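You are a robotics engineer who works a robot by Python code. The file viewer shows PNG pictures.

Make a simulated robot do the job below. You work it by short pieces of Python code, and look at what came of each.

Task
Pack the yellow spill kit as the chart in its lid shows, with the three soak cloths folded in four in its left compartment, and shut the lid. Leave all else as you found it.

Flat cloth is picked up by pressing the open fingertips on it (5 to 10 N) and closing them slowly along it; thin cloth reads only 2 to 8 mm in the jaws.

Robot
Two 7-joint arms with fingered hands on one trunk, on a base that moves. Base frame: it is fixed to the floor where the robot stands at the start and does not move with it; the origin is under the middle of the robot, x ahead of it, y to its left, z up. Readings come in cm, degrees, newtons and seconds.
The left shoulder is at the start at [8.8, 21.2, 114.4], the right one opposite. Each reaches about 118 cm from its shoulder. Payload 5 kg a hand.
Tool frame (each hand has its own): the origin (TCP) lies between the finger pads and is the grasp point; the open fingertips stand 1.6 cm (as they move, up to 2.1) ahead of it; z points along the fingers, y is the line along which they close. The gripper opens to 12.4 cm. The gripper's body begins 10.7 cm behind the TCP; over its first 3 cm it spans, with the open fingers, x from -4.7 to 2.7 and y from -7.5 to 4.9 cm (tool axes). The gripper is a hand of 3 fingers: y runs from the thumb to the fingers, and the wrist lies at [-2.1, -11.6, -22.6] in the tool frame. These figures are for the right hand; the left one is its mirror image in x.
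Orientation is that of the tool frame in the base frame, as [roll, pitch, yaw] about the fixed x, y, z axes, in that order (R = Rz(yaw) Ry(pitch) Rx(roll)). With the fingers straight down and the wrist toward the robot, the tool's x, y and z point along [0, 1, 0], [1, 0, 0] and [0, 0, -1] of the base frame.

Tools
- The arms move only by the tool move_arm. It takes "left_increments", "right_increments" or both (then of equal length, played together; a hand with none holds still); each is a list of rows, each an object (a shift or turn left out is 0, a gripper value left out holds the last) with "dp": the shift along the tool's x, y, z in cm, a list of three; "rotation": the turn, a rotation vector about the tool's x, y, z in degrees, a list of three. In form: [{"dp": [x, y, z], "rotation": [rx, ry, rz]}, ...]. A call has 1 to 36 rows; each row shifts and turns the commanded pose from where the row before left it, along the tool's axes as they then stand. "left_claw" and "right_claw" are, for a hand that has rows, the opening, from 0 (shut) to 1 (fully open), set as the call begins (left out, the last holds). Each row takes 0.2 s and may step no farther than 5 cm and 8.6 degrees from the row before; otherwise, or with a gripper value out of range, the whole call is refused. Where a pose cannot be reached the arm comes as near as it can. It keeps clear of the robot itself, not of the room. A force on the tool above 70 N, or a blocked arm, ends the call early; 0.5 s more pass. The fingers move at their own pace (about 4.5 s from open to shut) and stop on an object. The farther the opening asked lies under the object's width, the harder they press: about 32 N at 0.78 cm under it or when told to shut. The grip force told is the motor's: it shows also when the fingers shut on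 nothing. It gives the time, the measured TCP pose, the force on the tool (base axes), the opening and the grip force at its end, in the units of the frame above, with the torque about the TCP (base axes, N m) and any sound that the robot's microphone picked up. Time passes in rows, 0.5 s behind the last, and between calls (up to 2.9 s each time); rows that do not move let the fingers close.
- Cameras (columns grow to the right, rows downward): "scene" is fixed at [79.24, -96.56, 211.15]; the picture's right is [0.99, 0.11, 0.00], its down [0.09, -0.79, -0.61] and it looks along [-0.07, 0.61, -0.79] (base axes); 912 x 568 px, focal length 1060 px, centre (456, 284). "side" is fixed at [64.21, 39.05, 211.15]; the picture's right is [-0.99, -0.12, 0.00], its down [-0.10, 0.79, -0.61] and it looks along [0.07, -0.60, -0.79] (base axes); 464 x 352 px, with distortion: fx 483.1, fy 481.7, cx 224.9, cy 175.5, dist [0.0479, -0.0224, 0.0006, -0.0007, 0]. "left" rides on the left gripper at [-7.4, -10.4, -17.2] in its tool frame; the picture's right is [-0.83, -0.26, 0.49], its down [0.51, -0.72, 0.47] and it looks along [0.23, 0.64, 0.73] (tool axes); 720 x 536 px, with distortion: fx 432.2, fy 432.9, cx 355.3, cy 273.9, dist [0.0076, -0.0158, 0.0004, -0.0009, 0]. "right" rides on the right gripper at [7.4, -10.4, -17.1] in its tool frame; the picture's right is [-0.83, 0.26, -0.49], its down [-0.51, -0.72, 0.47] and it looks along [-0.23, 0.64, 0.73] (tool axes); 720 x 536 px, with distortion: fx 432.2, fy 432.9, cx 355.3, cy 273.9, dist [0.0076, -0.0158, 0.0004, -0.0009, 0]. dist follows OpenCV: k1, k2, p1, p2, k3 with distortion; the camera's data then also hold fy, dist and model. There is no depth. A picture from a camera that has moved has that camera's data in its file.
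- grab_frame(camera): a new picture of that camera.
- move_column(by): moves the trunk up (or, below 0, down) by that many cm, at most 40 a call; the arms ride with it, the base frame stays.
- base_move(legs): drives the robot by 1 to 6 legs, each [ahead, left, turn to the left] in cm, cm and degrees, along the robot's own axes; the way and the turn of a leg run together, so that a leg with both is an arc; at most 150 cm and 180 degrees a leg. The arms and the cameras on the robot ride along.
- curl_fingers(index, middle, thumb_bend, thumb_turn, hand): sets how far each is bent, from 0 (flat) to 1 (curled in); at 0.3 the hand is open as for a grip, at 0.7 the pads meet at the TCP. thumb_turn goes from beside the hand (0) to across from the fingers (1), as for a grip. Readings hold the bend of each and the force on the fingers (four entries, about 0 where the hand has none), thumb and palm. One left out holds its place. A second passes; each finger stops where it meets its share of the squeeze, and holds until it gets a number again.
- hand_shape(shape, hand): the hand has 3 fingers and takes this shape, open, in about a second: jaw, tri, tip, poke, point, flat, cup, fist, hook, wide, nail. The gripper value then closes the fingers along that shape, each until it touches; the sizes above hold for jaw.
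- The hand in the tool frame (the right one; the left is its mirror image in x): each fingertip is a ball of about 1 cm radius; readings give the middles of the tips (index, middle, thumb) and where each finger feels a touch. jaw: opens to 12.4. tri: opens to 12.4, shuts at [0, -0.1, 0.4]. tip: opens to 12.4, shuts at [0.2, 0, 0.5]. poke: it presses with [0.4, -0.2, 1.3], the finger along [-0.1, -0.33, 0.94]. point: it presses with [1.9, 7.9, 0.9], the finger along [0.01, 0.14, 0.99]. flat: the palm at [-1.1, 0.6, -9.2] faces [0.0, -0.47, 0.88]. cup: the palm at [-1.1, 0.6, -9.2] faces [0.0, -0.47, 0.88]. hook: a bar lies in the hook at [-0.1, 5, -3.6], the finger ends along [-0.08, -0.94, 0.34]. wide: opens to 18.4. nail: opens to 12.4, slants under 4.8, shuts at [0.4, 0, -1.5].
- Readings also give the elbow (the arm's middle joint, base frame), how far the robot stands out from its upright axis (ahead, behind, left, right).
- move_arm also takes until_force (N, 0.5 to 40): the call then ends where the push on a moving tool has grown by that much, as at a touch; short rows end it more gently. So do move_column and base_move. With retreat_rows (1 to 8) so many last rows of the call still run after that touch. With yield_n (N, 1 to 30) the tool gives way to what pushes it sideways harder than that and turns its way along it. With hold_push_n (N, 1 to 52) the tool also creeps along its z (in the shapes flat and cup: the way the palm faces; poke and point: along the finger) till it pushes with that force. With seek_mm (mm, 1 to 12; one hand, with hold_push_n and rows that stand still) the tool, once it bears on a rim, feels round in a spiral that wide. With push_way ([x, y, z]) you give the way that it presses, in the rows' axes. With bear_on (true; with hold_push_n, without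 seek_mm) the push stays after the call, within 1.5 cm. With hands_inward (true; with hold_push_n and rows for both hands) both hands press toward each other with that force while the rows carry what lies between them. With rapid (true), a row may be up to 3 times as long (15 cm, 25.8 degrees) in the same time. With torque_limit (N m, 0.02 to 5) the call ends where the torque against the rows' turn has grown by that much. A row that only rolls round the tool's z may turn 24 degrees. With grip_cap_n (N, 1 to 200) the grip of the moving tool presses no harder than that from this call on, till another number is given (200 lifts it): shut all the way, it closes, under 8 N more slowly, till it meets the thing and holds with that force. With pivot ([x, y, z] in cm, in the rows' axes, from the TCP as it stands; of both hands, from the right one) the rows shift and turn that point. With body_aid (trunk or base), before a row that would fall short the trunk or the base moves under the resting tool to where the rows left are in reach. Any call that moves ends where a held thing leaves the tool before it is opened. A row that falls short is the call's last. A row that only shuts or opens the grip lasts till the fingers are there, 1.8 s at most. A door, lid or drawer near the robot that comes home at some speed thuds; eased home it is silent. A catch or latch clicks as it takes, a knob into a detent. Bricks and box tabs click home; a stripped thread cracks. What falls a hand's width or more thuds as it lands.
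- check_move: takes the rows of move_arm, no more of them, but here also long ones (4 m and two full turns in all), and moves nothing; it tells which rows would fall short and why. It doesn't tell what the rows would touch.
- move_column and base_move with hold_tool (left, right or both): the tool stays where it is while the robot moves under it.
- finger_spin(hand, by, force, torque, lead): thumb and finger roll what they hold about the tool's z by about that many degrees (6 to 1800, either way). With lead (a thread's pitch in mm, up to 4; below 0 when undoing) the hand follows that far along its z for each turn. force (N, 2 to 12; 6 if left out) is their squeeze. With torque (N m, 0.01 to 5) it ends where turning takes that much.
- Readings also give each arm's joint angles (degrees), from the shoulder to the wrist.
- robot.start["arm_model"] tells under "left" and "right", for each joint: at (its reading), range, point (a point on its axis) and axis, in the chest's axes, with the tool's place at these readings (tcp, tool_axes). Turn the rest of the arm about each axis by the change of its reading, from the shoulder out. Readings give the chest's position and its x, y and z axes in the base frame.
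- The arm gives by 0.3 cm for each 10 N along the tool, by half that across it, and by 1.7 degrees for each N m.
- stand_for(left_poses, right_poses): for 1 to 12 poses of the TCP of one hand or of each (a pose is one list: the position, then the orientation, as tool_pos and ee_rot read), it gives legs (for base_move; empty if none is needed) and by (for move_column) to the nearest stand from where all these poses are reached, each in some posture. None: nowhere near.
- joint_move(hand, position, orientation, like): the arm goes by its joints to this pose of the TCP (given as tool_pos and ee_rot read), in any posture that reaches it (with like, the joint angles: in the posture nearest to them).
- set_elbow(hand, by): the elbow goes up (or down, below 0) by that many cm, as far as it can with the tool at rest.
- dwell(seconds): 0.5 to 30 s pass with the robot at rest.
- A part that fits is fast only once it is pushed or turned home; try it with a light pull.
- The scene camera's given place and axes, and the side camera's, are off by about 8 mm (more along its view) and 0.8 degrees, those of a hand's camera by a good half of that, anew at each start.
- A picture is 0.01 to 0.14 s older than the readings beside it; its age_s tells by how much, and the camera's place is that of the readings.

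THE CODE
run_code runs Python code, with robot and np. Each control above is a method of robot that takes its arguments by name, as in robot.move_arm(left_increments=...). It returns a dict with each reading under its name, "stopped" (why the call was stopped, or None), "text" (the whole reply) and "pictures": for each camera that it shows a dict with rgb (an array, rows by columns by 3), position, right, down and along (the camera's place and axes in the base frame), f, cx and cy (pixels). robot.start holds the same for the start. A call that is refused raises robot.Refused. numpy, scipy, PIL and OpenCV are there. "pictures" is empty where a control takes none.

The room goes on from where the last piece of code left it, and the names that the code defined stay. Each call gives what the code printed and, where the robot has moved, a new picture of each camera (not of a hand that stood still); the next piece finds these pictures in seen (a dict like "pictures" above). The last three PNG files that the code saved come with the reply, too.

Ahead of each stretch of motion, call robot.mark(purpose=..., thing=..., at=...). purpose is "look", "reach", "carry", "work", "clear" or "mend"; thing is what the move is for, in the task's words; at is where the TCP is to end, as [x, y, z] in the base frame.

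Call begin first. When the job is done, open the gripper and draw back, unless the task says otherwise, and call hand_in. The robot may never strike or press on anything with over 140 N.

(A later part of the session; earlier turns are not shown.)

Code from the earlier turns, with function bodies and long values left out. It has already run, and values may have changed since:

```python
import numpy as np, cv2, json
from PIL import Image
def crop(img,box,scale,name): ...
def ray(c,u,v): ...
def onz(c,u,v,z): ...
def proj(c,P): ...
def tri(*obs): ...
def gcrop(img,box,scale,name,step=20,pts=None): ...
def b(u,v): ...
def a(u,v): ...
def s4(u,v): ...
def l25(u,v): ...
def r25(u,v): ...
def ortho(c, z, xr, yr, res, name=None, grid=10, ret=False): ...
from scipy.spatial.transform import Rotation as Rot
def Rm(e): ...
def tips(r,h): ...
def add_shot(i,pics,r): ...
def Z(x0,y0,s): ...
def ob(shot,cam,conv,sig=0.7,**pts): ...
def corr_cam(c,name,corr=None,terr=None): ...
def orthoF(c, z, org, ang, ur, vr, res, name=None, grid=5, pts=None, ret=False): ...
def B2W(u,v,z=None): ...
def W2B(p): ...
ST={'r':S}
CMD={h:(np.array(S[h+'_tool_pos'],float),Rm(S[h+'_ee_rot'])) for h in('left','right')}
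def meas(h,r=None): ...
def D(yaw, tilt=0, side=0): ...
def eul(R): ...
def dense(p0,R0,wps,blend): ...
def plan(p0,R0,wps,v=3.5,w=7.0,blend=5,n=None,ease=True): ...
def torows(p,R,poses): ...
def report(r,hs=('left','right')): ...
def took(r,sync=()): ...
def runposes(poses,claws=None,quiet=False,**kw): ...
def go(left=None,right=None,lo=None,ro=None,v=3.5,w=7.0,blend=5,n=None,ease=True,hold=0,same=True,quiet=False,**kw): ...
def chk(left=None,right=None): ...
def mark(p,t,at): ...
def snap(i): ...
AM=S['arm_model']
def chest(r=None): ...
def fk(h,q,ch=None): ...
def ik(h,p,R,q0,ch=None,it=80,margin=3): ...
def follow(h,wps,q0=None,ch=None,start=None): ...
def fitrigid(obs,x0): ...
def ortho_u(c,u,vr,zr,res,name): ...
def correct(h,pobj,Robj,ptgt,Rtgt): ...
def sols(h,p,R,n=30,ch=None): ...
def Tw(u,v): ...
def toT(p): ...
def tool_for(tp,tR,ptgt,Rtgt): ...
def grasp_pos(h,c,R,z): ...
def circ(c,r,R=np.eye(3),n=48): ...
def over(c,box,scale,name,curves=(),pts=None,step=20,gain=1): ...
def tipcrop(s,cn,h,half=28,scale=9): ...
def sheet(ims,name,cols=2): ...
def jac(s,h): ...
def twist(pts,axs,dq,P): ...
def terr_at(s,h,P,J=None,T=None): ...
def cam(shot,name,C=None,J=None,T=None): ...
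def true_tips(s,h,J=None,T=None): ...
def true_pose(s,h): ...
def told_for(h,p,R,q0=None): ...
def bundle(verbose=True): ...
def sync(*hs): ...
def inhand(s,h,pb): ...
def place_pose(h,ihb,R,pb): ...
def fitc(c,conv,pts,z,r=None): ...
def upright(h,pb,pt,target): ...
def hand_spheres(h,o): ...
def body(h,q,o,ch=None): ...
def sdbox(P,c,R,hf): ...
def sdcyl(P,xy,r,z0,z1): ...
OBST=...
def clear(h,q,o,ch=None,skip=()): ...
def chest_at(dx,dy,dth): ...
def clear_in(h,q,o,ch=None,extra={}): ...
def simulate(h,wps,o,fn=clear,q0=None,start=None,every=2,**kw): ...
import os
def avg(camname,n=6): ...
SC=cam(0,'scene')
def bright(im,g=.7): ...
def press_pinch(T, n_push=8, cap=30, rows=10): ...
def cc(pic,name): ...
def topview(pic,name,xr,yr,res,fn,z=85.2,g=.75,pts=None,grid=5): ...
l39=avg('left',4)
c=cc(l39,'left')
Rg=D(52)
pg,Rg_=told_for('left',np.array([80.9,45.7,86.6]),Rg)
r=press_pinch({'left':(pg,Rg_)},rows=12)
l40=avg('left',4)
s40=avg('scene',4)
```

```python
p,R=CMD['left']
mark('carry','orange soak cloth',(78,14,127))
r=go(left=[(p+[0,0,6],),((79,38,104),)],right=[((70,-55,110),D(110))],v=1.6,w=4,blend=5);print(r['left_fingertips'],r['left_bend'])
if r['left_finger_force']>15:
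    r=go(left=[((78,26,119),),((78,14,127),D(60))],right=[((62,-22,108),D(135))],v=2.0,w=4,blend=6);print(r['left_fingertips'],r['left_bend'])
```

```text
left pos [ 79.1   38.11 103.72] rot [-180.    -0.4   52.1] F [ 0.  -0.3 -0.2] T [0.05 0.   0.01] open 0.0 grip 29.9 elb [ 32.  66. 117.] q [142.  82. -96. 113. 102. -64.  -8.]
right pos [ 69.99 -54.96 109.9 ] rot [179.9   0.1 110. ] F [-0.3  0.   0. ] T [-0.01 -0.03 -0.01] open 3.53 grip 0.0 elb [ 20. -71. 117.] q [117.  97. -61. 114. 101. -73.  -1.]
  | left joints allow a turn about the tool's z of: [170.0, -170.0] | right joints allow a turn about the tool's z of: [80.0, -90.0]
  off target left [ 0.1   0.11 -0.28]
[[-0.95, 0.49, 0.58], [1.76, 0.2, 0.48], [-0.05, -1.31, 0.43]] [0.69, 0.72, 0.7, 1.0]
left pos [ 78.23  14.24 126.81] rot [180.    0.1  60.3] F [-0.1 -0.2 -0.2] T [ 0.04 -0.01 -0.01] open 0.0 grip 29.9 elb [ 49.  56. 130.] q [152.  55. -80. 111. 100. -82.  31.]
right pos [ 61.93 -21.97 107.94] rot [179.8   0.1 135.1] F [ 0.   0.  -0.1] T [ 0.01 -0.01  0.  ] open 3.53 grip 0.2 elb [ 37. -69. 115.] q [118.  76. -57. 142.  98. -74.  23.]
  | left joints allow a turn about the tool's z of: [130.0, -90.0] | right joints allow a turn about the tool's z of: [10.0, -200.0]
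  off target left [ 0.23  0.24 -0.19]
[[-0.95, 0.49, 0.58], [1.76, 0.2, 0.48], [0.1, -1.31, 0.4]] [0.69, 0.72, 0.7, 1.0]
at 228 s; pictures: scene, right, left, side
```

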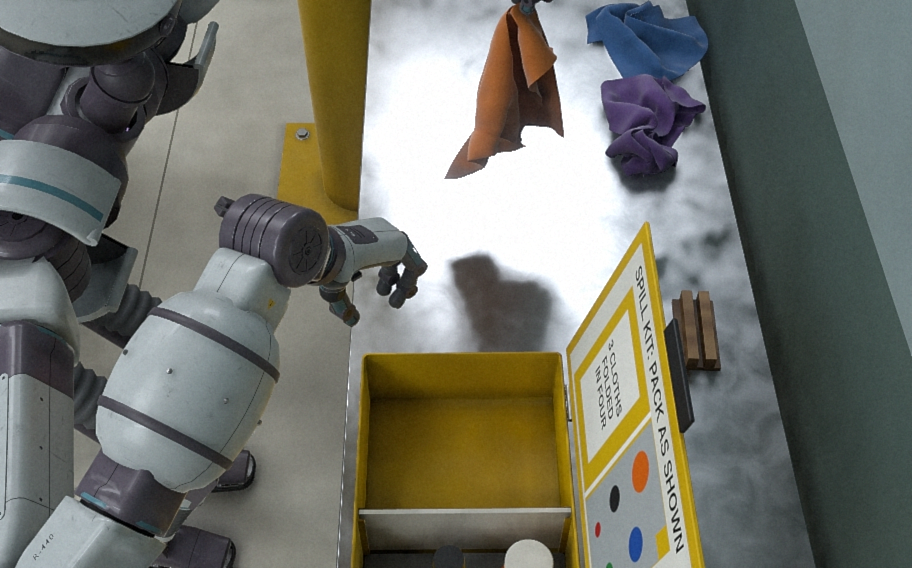

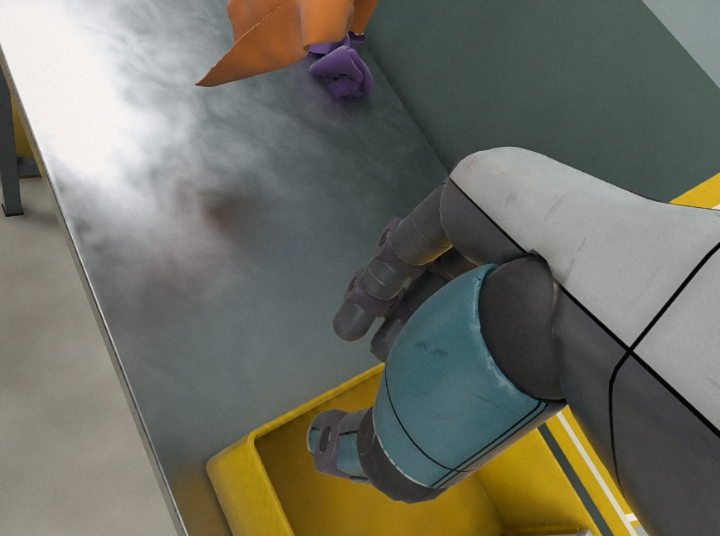

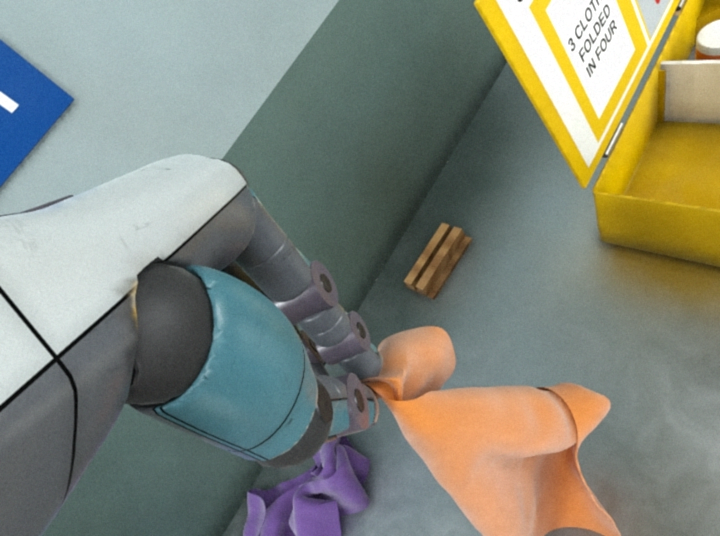

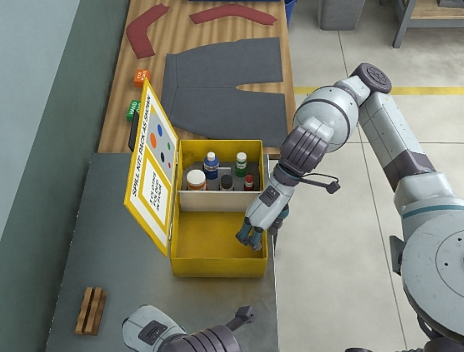

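```python
sync('left','right')
import inspect
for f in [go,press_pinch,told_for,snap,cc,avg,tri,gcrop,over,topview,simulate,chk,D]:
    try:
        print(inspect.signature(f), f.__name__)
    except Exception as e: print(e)
P41={n:avg(n,3) for n in ['scene','side','left','right']}
print({n:(type(P41[n]), list(P41[n].keys()) if isinstance(P41[n],dict) else None) for n in P41})
```

```text
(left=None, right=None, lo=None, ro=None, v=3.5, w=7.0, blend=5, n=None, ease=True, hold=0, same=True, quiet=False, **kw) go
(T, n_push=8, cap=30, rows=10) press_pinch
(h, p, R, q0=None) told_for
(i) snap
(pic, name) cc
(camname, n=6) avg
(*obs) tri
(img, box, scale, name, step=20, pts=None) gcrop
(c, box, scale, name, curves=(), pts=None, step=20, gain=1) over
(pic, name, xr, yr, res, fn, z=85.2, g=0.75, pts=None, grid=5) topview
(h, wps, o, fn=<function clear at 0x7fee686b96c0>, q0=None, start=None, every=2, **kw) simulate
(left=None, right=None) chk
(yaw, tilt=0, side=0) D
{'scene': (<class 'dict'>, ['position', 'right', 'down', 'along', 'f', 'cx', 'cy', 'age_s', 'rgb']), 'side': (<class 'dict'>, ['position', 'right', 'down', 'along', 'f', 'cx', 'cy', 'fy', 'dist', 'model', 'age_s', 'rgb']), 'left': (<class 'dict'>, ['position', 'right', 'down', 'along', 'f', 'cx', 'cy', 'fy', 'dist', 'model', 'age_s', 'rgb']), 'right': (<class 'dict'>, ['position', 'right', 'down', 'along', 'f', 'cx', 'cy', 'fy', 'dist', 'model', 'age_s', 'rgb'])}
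at 232 s; pictures: none, as the robot has not moved
```

```python
from PIL import Image
Image.fromarray(P41['scene']['rgb'].astype(np.uint8)).resize((1824,1136),Image.BICUBIC).save('a.png')
Image.fromarray(P41['right']['rgb'].astype(np.uint8)).resize((1440,1072),Image.BICUBIC).save('b.png')
Image.fromarray(P41['left']['rgb'].astype(np.uint8)).resize((1440,1072),Image.BICUBIC).save('c.png')
```

```text
at 232 s; pictures: a.png, b.png, c.png
```

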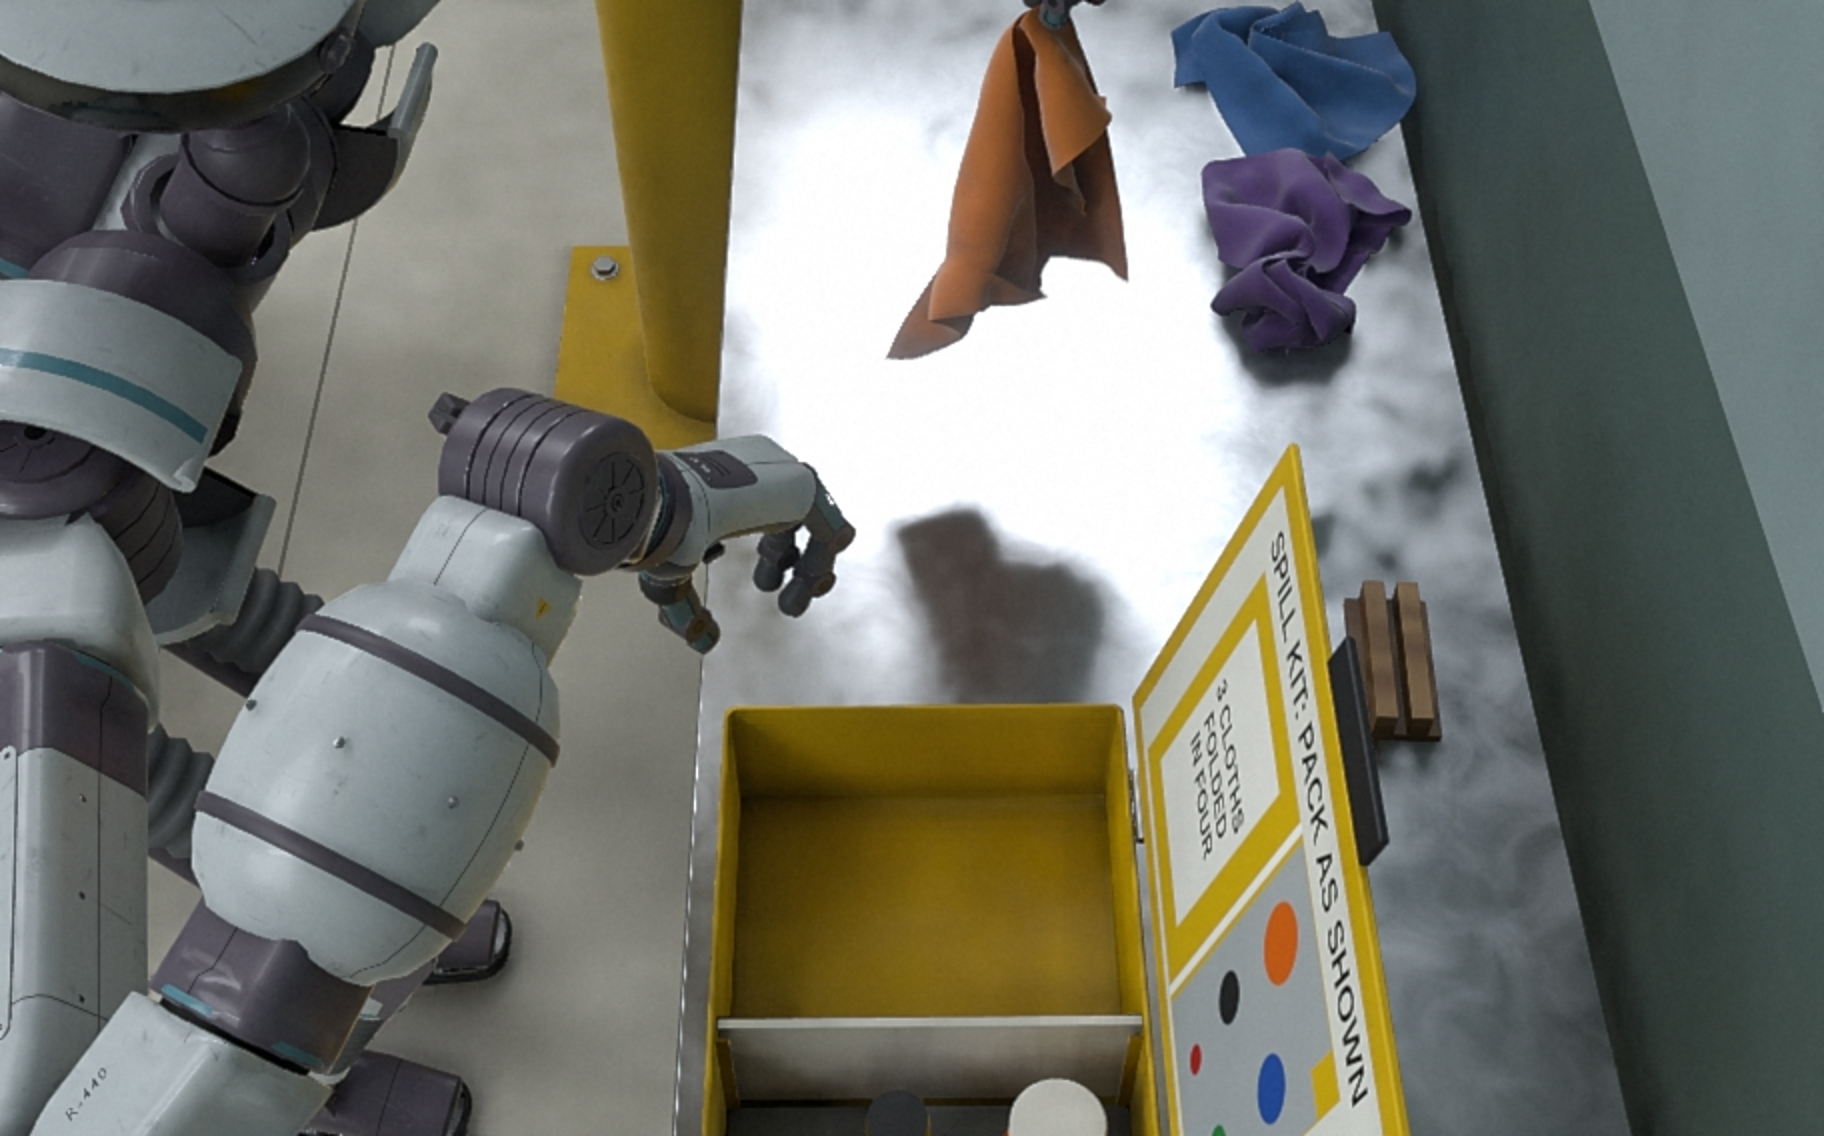

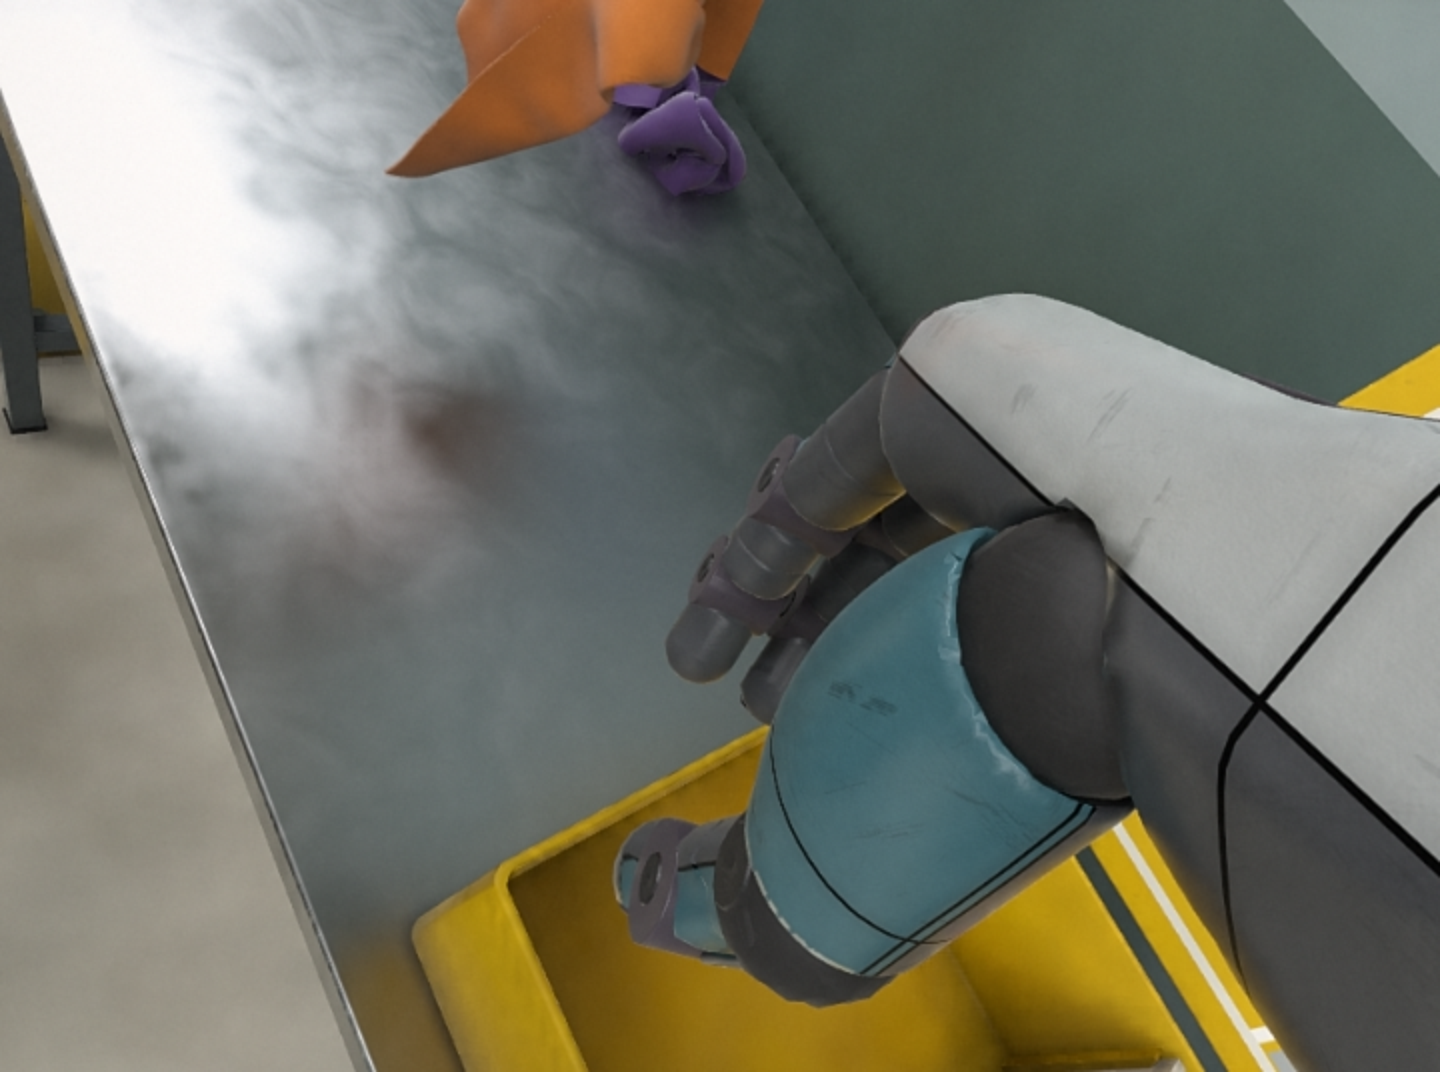

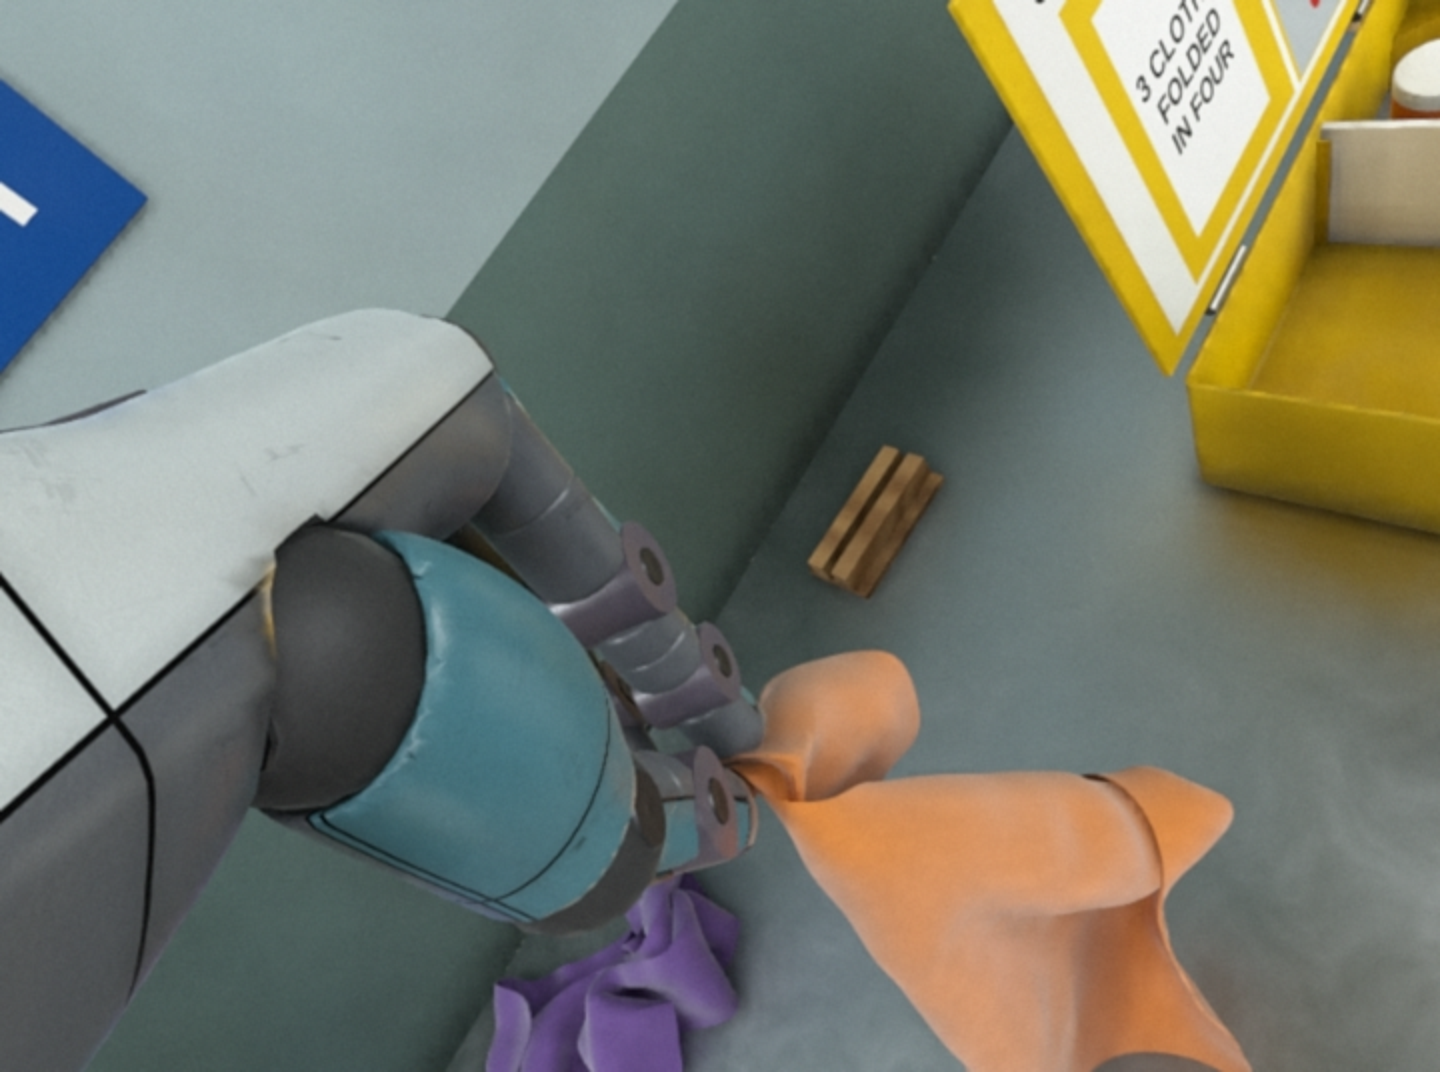

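```python
C41={n:cc(P41[n],n) for n in P41}
gcrop(bright(P41['scene']['rgb'],.7),(430,0,590,190),6,'a.png',step=10)
Image.fromarray(P41['side']['rgb']).resize((464*3,352*3),Image.BICUBIC).save('b.png')
print(proj(C41['side'],[[78.2,14.2,126.8],[78,14,95]]))
print(ST['r']['text'])
```

```text
[[160.7  352.77]
 [176.95 397.39]]
clock: 227.5
left_tool_pos: [78.23, 14.24, 126.81]
left_ee_rot: [180.0, 0.1, 60.3]
left_ft_force: [-0.1, -0.2, -0.2]
left_torque: [0.04, -0.01, -0.01]
left_opening: 0.0
left_finger_force: 29.9
left_shape: jaw
left_bend: [0.69, 0.72, 0.7, 1.0]
left_finger forces: [0.0, 0.1, 0.0, 0.0, 0.1, 0.1]
left_fingertips: [[-0.95, 0.49, 0.58], [1.76, 0.2, 0.48], [0.1, -1.31, 0.4]]
left_joint angles: [152.0, 54.9, -80.1, 110.9, 99.7, -82.4, 31.3]
left_elbow: [49.1, 56.1, 129.79]
right_tool_pos: [61.93, -21.97, 107.94]
right_ee_rot: [179.8, 0.1, 135.1]
right_ft_force: [0.0, 0.0, -0.1]
right_torque: [0.01, -0.01, 0.0]
right_opening: 3.53
right_finger_force: 0.2
right_shape: jaw
right_bend: [0.59, 0.58, 0.59, 1.0]
right_finger forces: [0.0, 0.0, 0.1, 0.1, 0.0, 0.0]
right_fingertips: [[0.93, 2.76, 0.55], [-1.59, 2.75, 0.49], [-0.06, -2.93, 0.43]]
right_joint angles: [118.5, 76.4, -57.1, 141.6, 97.9, -73.7, 22.9]
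right_elbow: [36.79, -69.1, 115.41]
left joints allow a turn about the tool's z of: [130.0, -90.0]
right joints allow a turn about the tool's z of: [10.0, -200.0]
trunk travel left (down, up): [-33.8, 22.6]
robot x, y, heading: [13.61, -2.07, -0.2]
stands out: [71.0, 29.0, 67.0, 75.0]
chest position: [20.95, -2.07, 115.73]
chest axes: [[0.8374, -0.0016, -0.5467], [0.002, 1.0, 0.0001], [0.5467, -0.0012, 0.8374]]
at 232 s; pictures: a.png, b.png
```

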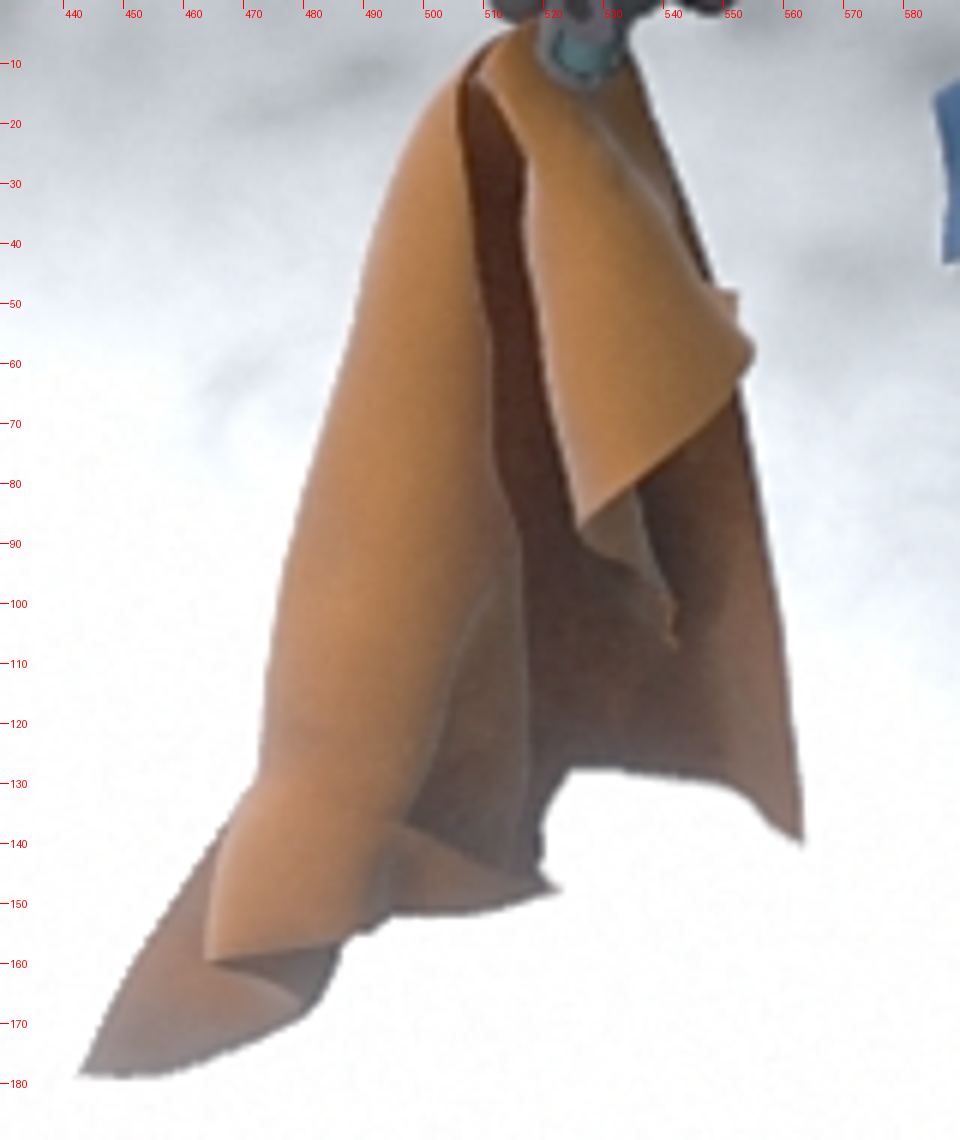

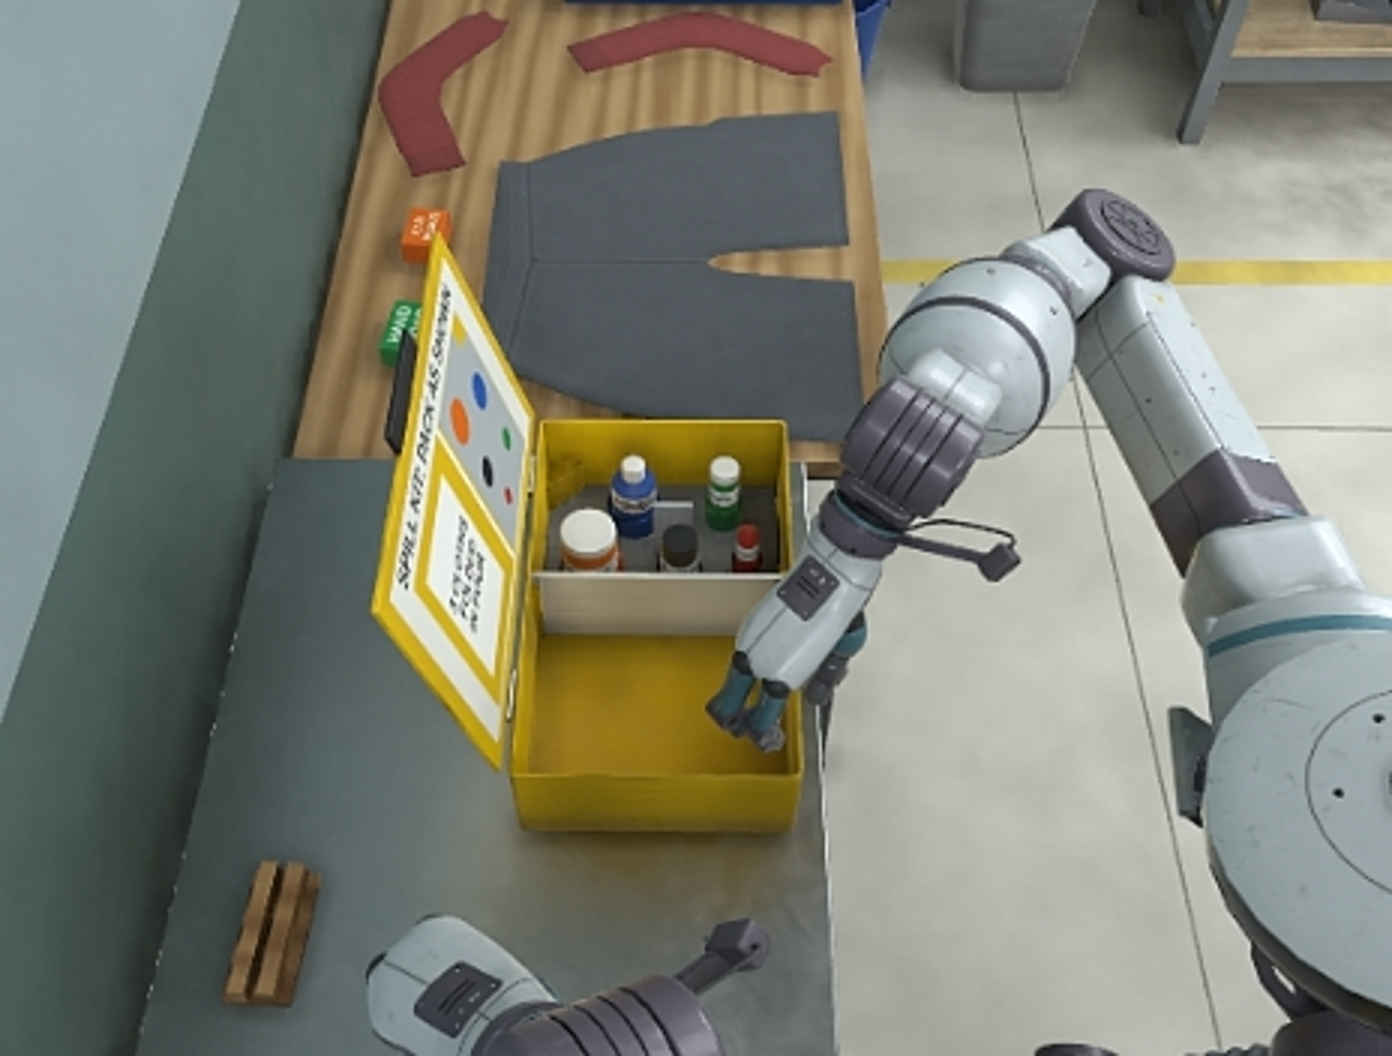

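```python
Cs,Cr,Cl=C41['scene'],C41['right'],C41['left']
G0=np.array([78.2,14.2,126.5])
a=tri((Cs,443,179),(Cr,193,86.5));print('A',a,np.linalg.norm(a[0]-G0),proj(Cl,a[0]))
a=tri((Cs,563,140),(Cr,363,40));print('B',a,np.linalg.norm(a[0]-G0),proj(Cl,a[0]))
def epi(c,u,v,z0=88,z1=128): return np.array([onz(c,u,v,z) for z in np.linspace(z0,z1,21)])
cur=[epi(Cs,*p) for p in [(523,148),(541,107),(526,87),(555,58),(552,48),(464,159),(563,140)]]
over(Cl,(340,280,720,536),3.5,'a.png',curves=cur)
over(Cr,(170,0,420,120),5,'b.png',curves=cur,gain=1.3)
for c_ in cur: print(proj(Cl,c_[[0,5,10,15,20]]).round(0).tolist())
```

```text
A (array([67.38, 12.82, 93.43]), [0.07, 0.07]) 34.822430989234505 [[620.57 543.81]]
B (array([ 84.79,  13.68, 102.33]), [0.18, 0.18]) 25.057681456990395 [[428.31 412.79]]
[[451.0, 569.0], [475.0, 479.0], [507.0, 359.0], [552.0, 191.0], [616.0, -58.0]]
[[384.0, 629.0], [404.0, 544.0], [432.0, 429.0], [469.0, 268.0], [526.0, 28.0]]
[[376.0, 691.0], [398.0, 606.0], [426.0, 489.0], [466.0, 323.0], [526.0, 71.0]]
[[306.0, 714.0], [323.0, 635.0], [345.0, 526.0], [376.0, 371.0], [422.0, 140.0]]
[[296.0, 740.0], [311.0, 662.0], [333.0, 554.0], [364.0, 399.0], [410.0, 166.0]]
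[[546.0, 615.0], [579.0, 516.0], [624.0, 380.0], [687.0, 186.0], [769.0, -101.0]]
[[398.0, 543.0], [417.0, 459.0], [443.0, 348.0], [478.0, 195.0], [530.0, -30.0]]
at 232 s; pictures: a.png, b.png
```

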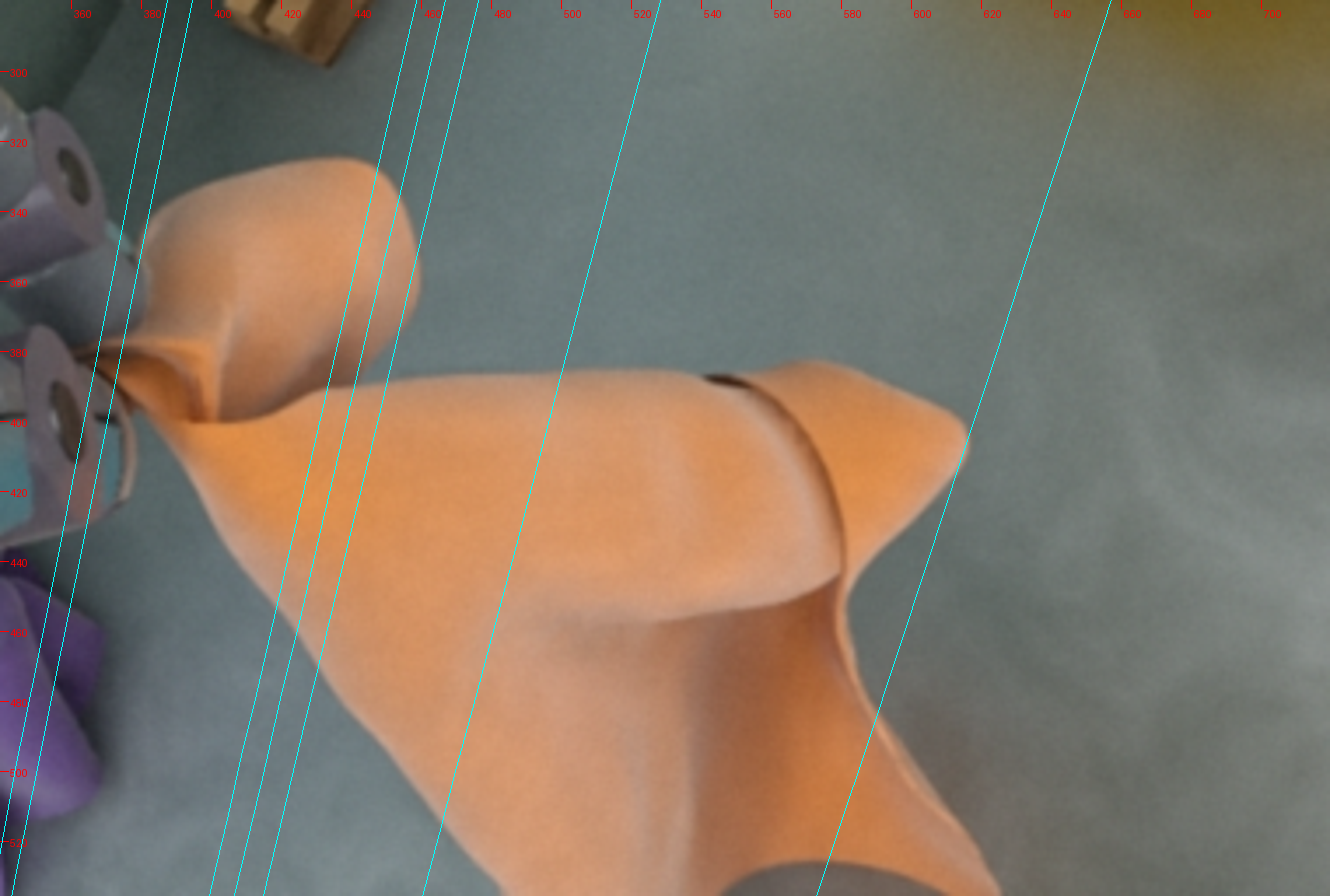

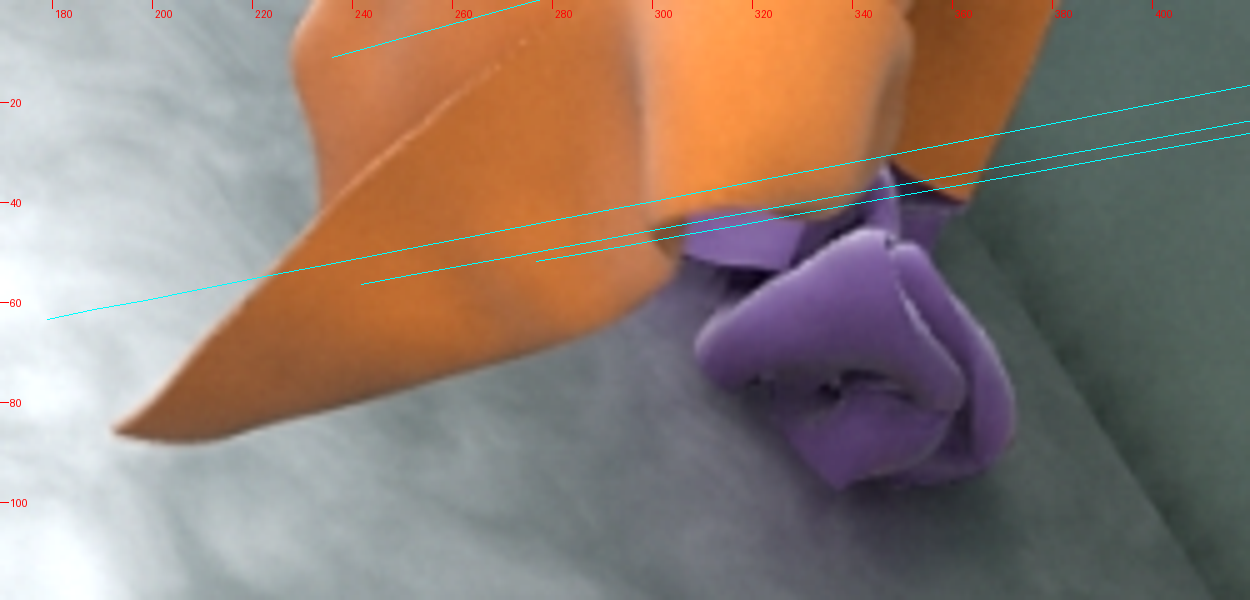

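```python
print(AM['left']['range']);print(AM['right']['range'])
def curve_tri(c1,p,c2,poly):
    # point p in c1 against a polyline in c2
    best=None;poly=np.array(poly,float)
    for a,b in zip(poly[:-1],poly[1:]):
        for t in np.linspace(0,1,21):
            X,e=tri((c1,*p),(c2,*(a+(b-a)*t)))
            if best is None or e[0]<best[1]: best=(X,e[0])
    return best
print('B lower edge',[curve_tri(Cr,p,Cs,[(563,140),(556,135),(550,130),(535,128),(524,128),(519,138)]) for p in [(355,36.5),(348,32)]])
print('B side edge',[curve_tri(Cr,p,Cs,[(563,140),(560,105),(553,65)]) for p in [(371,20),(379,1)]])
print('A-C edge',[curve_tri(Cr,p,Cs,[(443,179),(456,179),(470,173),(480,167),(486,158)]) for p in [(212,88),(240,81),(270,72),(292,63),(305,52)]])
print('A-B edge',[curve_tri(Cr,p,Cs,[(443,179),(452,158),(466,138),(472,130)]) for p in [(210,68),(234,42),(255,23)]])
for z in (98,100,102,104,106): print(z,onz(Cs,523,148,z).round(1),np.linalg.norm(onz(Cs,523,148,z)-G0).round(1),proj(Cr,onz(Cs,523,148,z)).round(0))
print(OBST.keys())
```

```text
[[-66.0, 170.0], [-23.0, 147.0], [-147.0, 147.0], [2.0, 144.0], [-164.0, 164.0], [-115.0, 115.0], [-172.0, 172.0]]
[[-66.0, 170.0], [-23.0, 147.0], [-147.0, 147.0], [2.0, 144.0], [-164.0, 164.0], [-115.0, 115.0], [-172.0, 172.0]]
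B lower edge [(array([ 84.67,  14.77, 101.62]), 0.01), (array([ 84.  ,  15.41, 101.56]), 0.0)]
B side edge [(array([ 84.45,  13.67, 104.59]), 0.04), (array([ 84.13,  13.68, 106.67]), 0.02)]
A-C edge [(array([69.36, 12.87, 93.54]), 0.1), (array([69.21,  8.06, 98.76]), 0.0), (array([ 71.79,   8.13, 100.21]), 0.0), (array([ 73.03,   7.41, 102.12]), 0.0), (array([ 73.73,   7.33, 103.54]), 0.0)]
A-B edge [(array([68.09, 11.92, 96.6 ]), 0.0), (array([ 69.11,  11.08, 100.43]), 0.02), (array([ 70.15,  10.66, 102.98]), 0.02)]
98 [79.1 16.1 98. ] 28.6 [[297.  46.]]
100 [ 79.1  14.1 100. ] 26.5 [[311.  44.]]
102 [ 79.1  12.1 102. ] 24.6 [[326.  41.]]
104 [ 79.1  10.1 104. ] 22.9 [[342.  38.]]
106 [ 79.1   8.1 106. ] 21.4 [[360.  35.]]
dict_keys(['lid', 'handle', 'box', 'wall', 'table', 'stand', 'post', 'red'])
at 232 s; pictures: none, as the robot has not moved
```

```python
OBST.pop('red',None)
def HS(h,phi,up=0,roll=0):
    # handshake pose: fingers horizontal along azimuth phi, camera side up; up>0 tips point upward
    f=np.array([np.cos(np.radians(phi))*np.cos(np.radians(up)),np.sin(np.radians(phi))*np.cos(np.radians(up)),np.sin(np.radians(up))])
    u=np.array([0,0,1.])-f*f[2];u/=np.linalg.norm(u)
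    x=u if h=='right' else -u
    R=np.stack([x,np.cross(f,x),f],1)
    return R@Rot.from_euler('z',roll,degrees=True).as_matrix()
def Rz(a): return Rot.from_euler('z',a,degrees=True).as_matrix()
Brel=np.array([84.79,13.68,102.33])-np.array([78.2,14.2,126.8])
for pl,yaw in [((80,24,128),-10),((80,24,128),0),((78,24,127),-20),((84,26,128),0)]:
    print('L',pl,yaw); ql=follow('left',[(np.array(pl,float),D(yaw))])
    Bn=np.array(pl)+Rz(yaw-60)@Brel;print(' B',Bn.round(1))
    for phi in (70,85):
        R=HS('right',phi);g=Bn+R[:,2]*3.3+[0,0,4.3]
        follow('right',[(np.array([70,-8,108.]),Rot.from_matrix([D(120),R]).mean().as_matrix()),(g-R[:,2]*10,R),(g,R)])
```

```text
L (80, 24, 128) -10
[ 80.  24. 128.] err 0.0 0.0 q [ 140.   52.  -70.   85.  132. -102.  -49.] elb [ 53.  54. 125.] wr [ 84.  35. 151.]
 B [ 81.8  17.6 103.5]
[ 70.  -8. 108.] err 1.6 1.6 q [106.  69. -61. 141.  65. -47.  87.] elb [ 43. -67. 110.] wr [ 60. -27. 121.]
[ 79.  11. 108.] err 0.0 1.6 q [ 76.  29. -54. 134.  -4. -57. 142.] elb [ 53. -44.  84.] wr [ 61.  -6. 106.]
[ 83.  21. 108.] err 0.0 0.0 q [ 79.  17. -58. 123.  -8. -58. 141.] elb [ 57. -34.  84.] wr [ 64.   3. 106.]
[ 70.  -8. 108.] err 0.0 0.0 q [107.  69. -62. 139.  75. -45.  76.] elb [ 42. -67. 111.] wr [ 61. -28. 121.]
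[ 81.  11. 108.] err 0.0 0.0 q [ 77.  34. -50. 127.  19. -37. 128.] elb [ 53. -47.  86.] wr [ 68. -11. 106.]
[ 82.  21. 108.] err 0.0 0.0 q [ 78.  20. -53. 120.  12. -42. 127.] elb [ 57. -37.  84.] wr [ 69.  -1. 106.]
L (80, 24, 128) 0
[ 80.  24. 128.] err 0.0 0.0 q [141.  54. -71.  88. 129. -97. -41.] elb [ 52.  56. 125.] wr [ 82.  36. 151.]
 B [ 82.8  18.  103.5]
[ 70.  -8. 108.] err 1.6 1.6 q [106.  69. -61. 141.  65. -47.  87.] elb [ 43. -67. 110.] wr [ 60. -27. 121.]
[ 81.  12. 108.] err 0.0 1.4 q [ 76.  28. -54. 132.  -4. -56. 142.] elb [ 54. -43.  84.] wr [ 62.  -5. 106.]
[ 84.  21. 108.] err 0.0 0.0 q [ 80.  16. -58. 121.  -8. -57. 141.] elb [ 58. -34.  84.] wr [ 65.   4. 106.]
[ 70.  -8. 108.] err 0.0 0.0 q [107.  69. -62. 139.  75. -45.  76.] elb [ 42. -67. 111.] wr [ 61. -28. 121.]
[ 82.  11. 108.] err 0.0 0.0 q [ 77.  33. -50. 125.  19. -36. 127.] elb [ 53. -47.  86.] wr [ 69. -10. 106.]
[ 83.  21. 108.] err 0.0 0.0 q [ 79.  20. -53. 119.  13. -41. 127.] elb [ 57. -37.  84.] wr [ 70.  -0. 106.]
L (78, 24, 127) -20
[ 78.  24. 127.] err 0.0 0.0 q [ 139.   52.  -69.   86.  135. -106.  -55.] elb [ 53.  54. 125.] wr [ 84.  34. 150.]
 B [ 78.6  17.4 102.5]
[ 70.  -8. 108.] err 1.6 1.6 q [106.  69. -61. 141.  65. -47.  87.] elb [ 43. -67. 110.] wr [ 60. -27. 121.]
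[ 76.  11. 107.] err 0.0 2.0 q [ 72.  29. -55. 137.  -7. -59. 141.] elb [ 52. -44.  82.] wr [ 58.  -6. 105.]
[ 80.  21. 107.] err 0.0 0.0 q [ 76.  17. -59. 127. -11. -60. 140.] elb [ 56. -34.  82.] wr [ 61.   3. 105.]
[ 70.  -8. 108.] err 0.0 0.0 q [107.  69. -62. 139.  75. -45.  76.] elb [ 42. -67. 111.] wr [ 61. -28. 121.]
[ 78.  11. 107.] err 0.0 0.0 q [ 74.  35. -50. 131.  15. -38. 130.] elb [ 51. -48.  85.] wr [ 65. -11. 105.]
[ 79.  21. 107.] err 0.0 0.0 q [ 76.  21. -54. 124.   9. -44. 129.] elb [ 55. -38.  83.] wr [ 65.  -1. 105.]
L (84, 26, 128) 0
[ 84.  26. 128.] err 0.0 0.0 q [ 141.   51.  -72.   80.  128. -100.  -45.] elb [ 53.  54. 126.] wr [ 86.  38. 151.]
 B [ 86.8  20.  103.5]
[ 70.  -8. 108.] err 1.6 1.6 q [106.  69. -61. 141.  65. -47.  87.] elb [ 43. -67. 110.] wr [ 60. -27. 121.]
[ 85.  14. 108.] err 0.0 1.0 q [ 78.  25. -54. 126.  -3. -53. 140.] elb [ 55. -41.  85.] wr [ 66.  -3. 106.]
[ 88.  23. 108.] err 0.0 0.0 q [ 81.  14. -57. 115.  -7. -54. 140.] elb [ 59. -32.  85.] wr [ 69.   6. 106.]
[ 70.  -8. 108.] err 0.0 0.0 q [107.  69. -62. 139.  75. -45.  76.] elb [ 42. -67. 111.] wr [ 61. -28. 121.]
[ 86.  13. 108.] err 0.0 0.0 q [ 80.  29. -51. 119.  22. -34. 124.] elb [ 55. -44.  87.] wr [ 73.  -8. 106.]
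[ 87.  23. 108.] err 0.0 0.0 q [ 81.  17. -53. 112.  15. -38. 124.] elb [ 59. -34.  85.] wr [ 74.   2. 106.]
at 232 s; pictures: none, as the robot has not moved
```

```python
pl=np.array([80,22,129.]);yaw=-10
Bn=pl+Rz(yaw-60)@Brel;print(Bn)
for phi in (80,95):
  for up in(-25,-35):
    R=HS('right',phi,up);f=R[:,2]*[1,1,0];f/=np.linalg.norm(f);g=Bn+f*4+[0,0,4.3]
    print(phi,up)
    W=[(np.array([69,-10,112.]),Rot.from_matrix([D(135),R]).mean().as_matrix()),(g-f*10,R),(g,R)]
    follow('right',W);simulate('right',W,6)
chk(left=[(pl,D(yaw))],right=W)
```

```text
[ 81.77  15.63 104.53]
80 -25
[ 69. -10. 112.] err 0.0 0.0 q [115.  67. -59. 138.  84. -58.  67.] elb [ 44. -66. 113.] wr [ 60. -27. 128.]
[ 81.  10. 109.] err 0.0 0.0 q [100.  38. -62. 130.  33. -61. 125.] elb [ 60. -50. 101.] wr [ 66.  -9. 116.]
[ 82.  20. 109.] err 0.0 0.0 q [102.  25. -66. 122.  27. -65. 127.] elb [ 65. -41. 100.] wr [ 67.   1. 116.]
{'box': (-3.6, [82.0, 18.0, 109.0]), 'ik': (np.float64(-0.1), [62.0, -21.0, 108.0])} q [102.  25. -65. 122.  27. -66. 127.] elb [ 65. -40. 100.]
80 -35
[ 69. -10. 112.] err 0.0 0.0 q [117.  65. -59. 138.  83. -64.  68.] elb [ 46. -65. 114.] wr [ 60. -26. 130.]
[ 81.  10. 109.] err 0.0 0.0 q [108.  37. -66. 129.  41. -69. 120.] elb [ 62. -49. 105.] wr [ 66.  -8. 120.]
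[ 82.  20. 109.] err 0.0 0.0 q [110.  24. -69. 120.  36. -72. 123.] elb [ 67. -40. 105.] wr [ 68.   2. 120.]
{'box': (1.6, [81.0, 13.0, 109.0]), 'ik': (np.float64(-0.1), [62.0, -21.0, 108.0])} q [109.  24. -69. 120.  36. -72. 122.] elb [ 67. -40. 105.]
95 -25
[ 69. -10. 112.] err 0.0 0.0 q [115.  66. -59. 134.  94. -58.  55.] elb [ 45. -66. 113.] wr [ 63. -28. 129.]
[ 82.  10. 109.] err 0.0 0.0 q [102.  41. -63. 122.  54. -43. 103.] elb [ 59. -52. 103.] wr [ 73. -13. 116.]
[ 81.  20. 109.] err 0.0 0.0 q [103.  29. -65. 118.  44. -50. 110.] elb [ 64. -43. 101.] wr [ 72.  -3. 116.]
{'box': (-2.8, [81.0, 20.0, 109.0]), 'ik': (np.float64(-0.0), [62.0, -21.0, 108.0])} q [102.  28. -64. 118.  44. -50. 110.] elb [ 64. -43. 101.]
95 -35
[ 69. -10. 112.] err 0.0 0.0 q [117.  64. -59. 134.  91. -63.  57.] elb [ 46. -65. 114.] wr [ 62. -27. 130.]
[ 82.  10. 109.] err 0.0 0.0 q [108.  39. -65. 121.  58. -53.  99.] elb [ 61. -51. 106.] wr [ 72. -11. 120.]
[ 81.  20. 109.] err 0.0 0.0 q [109.  27. -67. 117.  50. -58. 106.] elb [ 66. -42. 105.] wr [ 72.  -1. 120.]
{'box': (1.6, [82.0, 18.0, 109.0]), 'ik': (np.float64(-0.0), [62.0, -21.0, 108.0])} q [109.  27. -67. 117.  50. -58. 106.] elb [ 66. -42. 105.]
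Traceback (most recent call last):
  File "code110", line 9, in <module>
    chk(left=[(pl,D(yaw))],right=W)
    ~~~^^^^^^^^^^^^^^^^^^^^^^^^^^^^
  File "code11", line 99, in chk
    r=robot.check_move(**args); print(r['text'] if isinstance(r,dict) else r); return r
Refused: give rows for one hand, or as many for the one as for the other
at 232 s; pictures: none, as the robot has not moved
```

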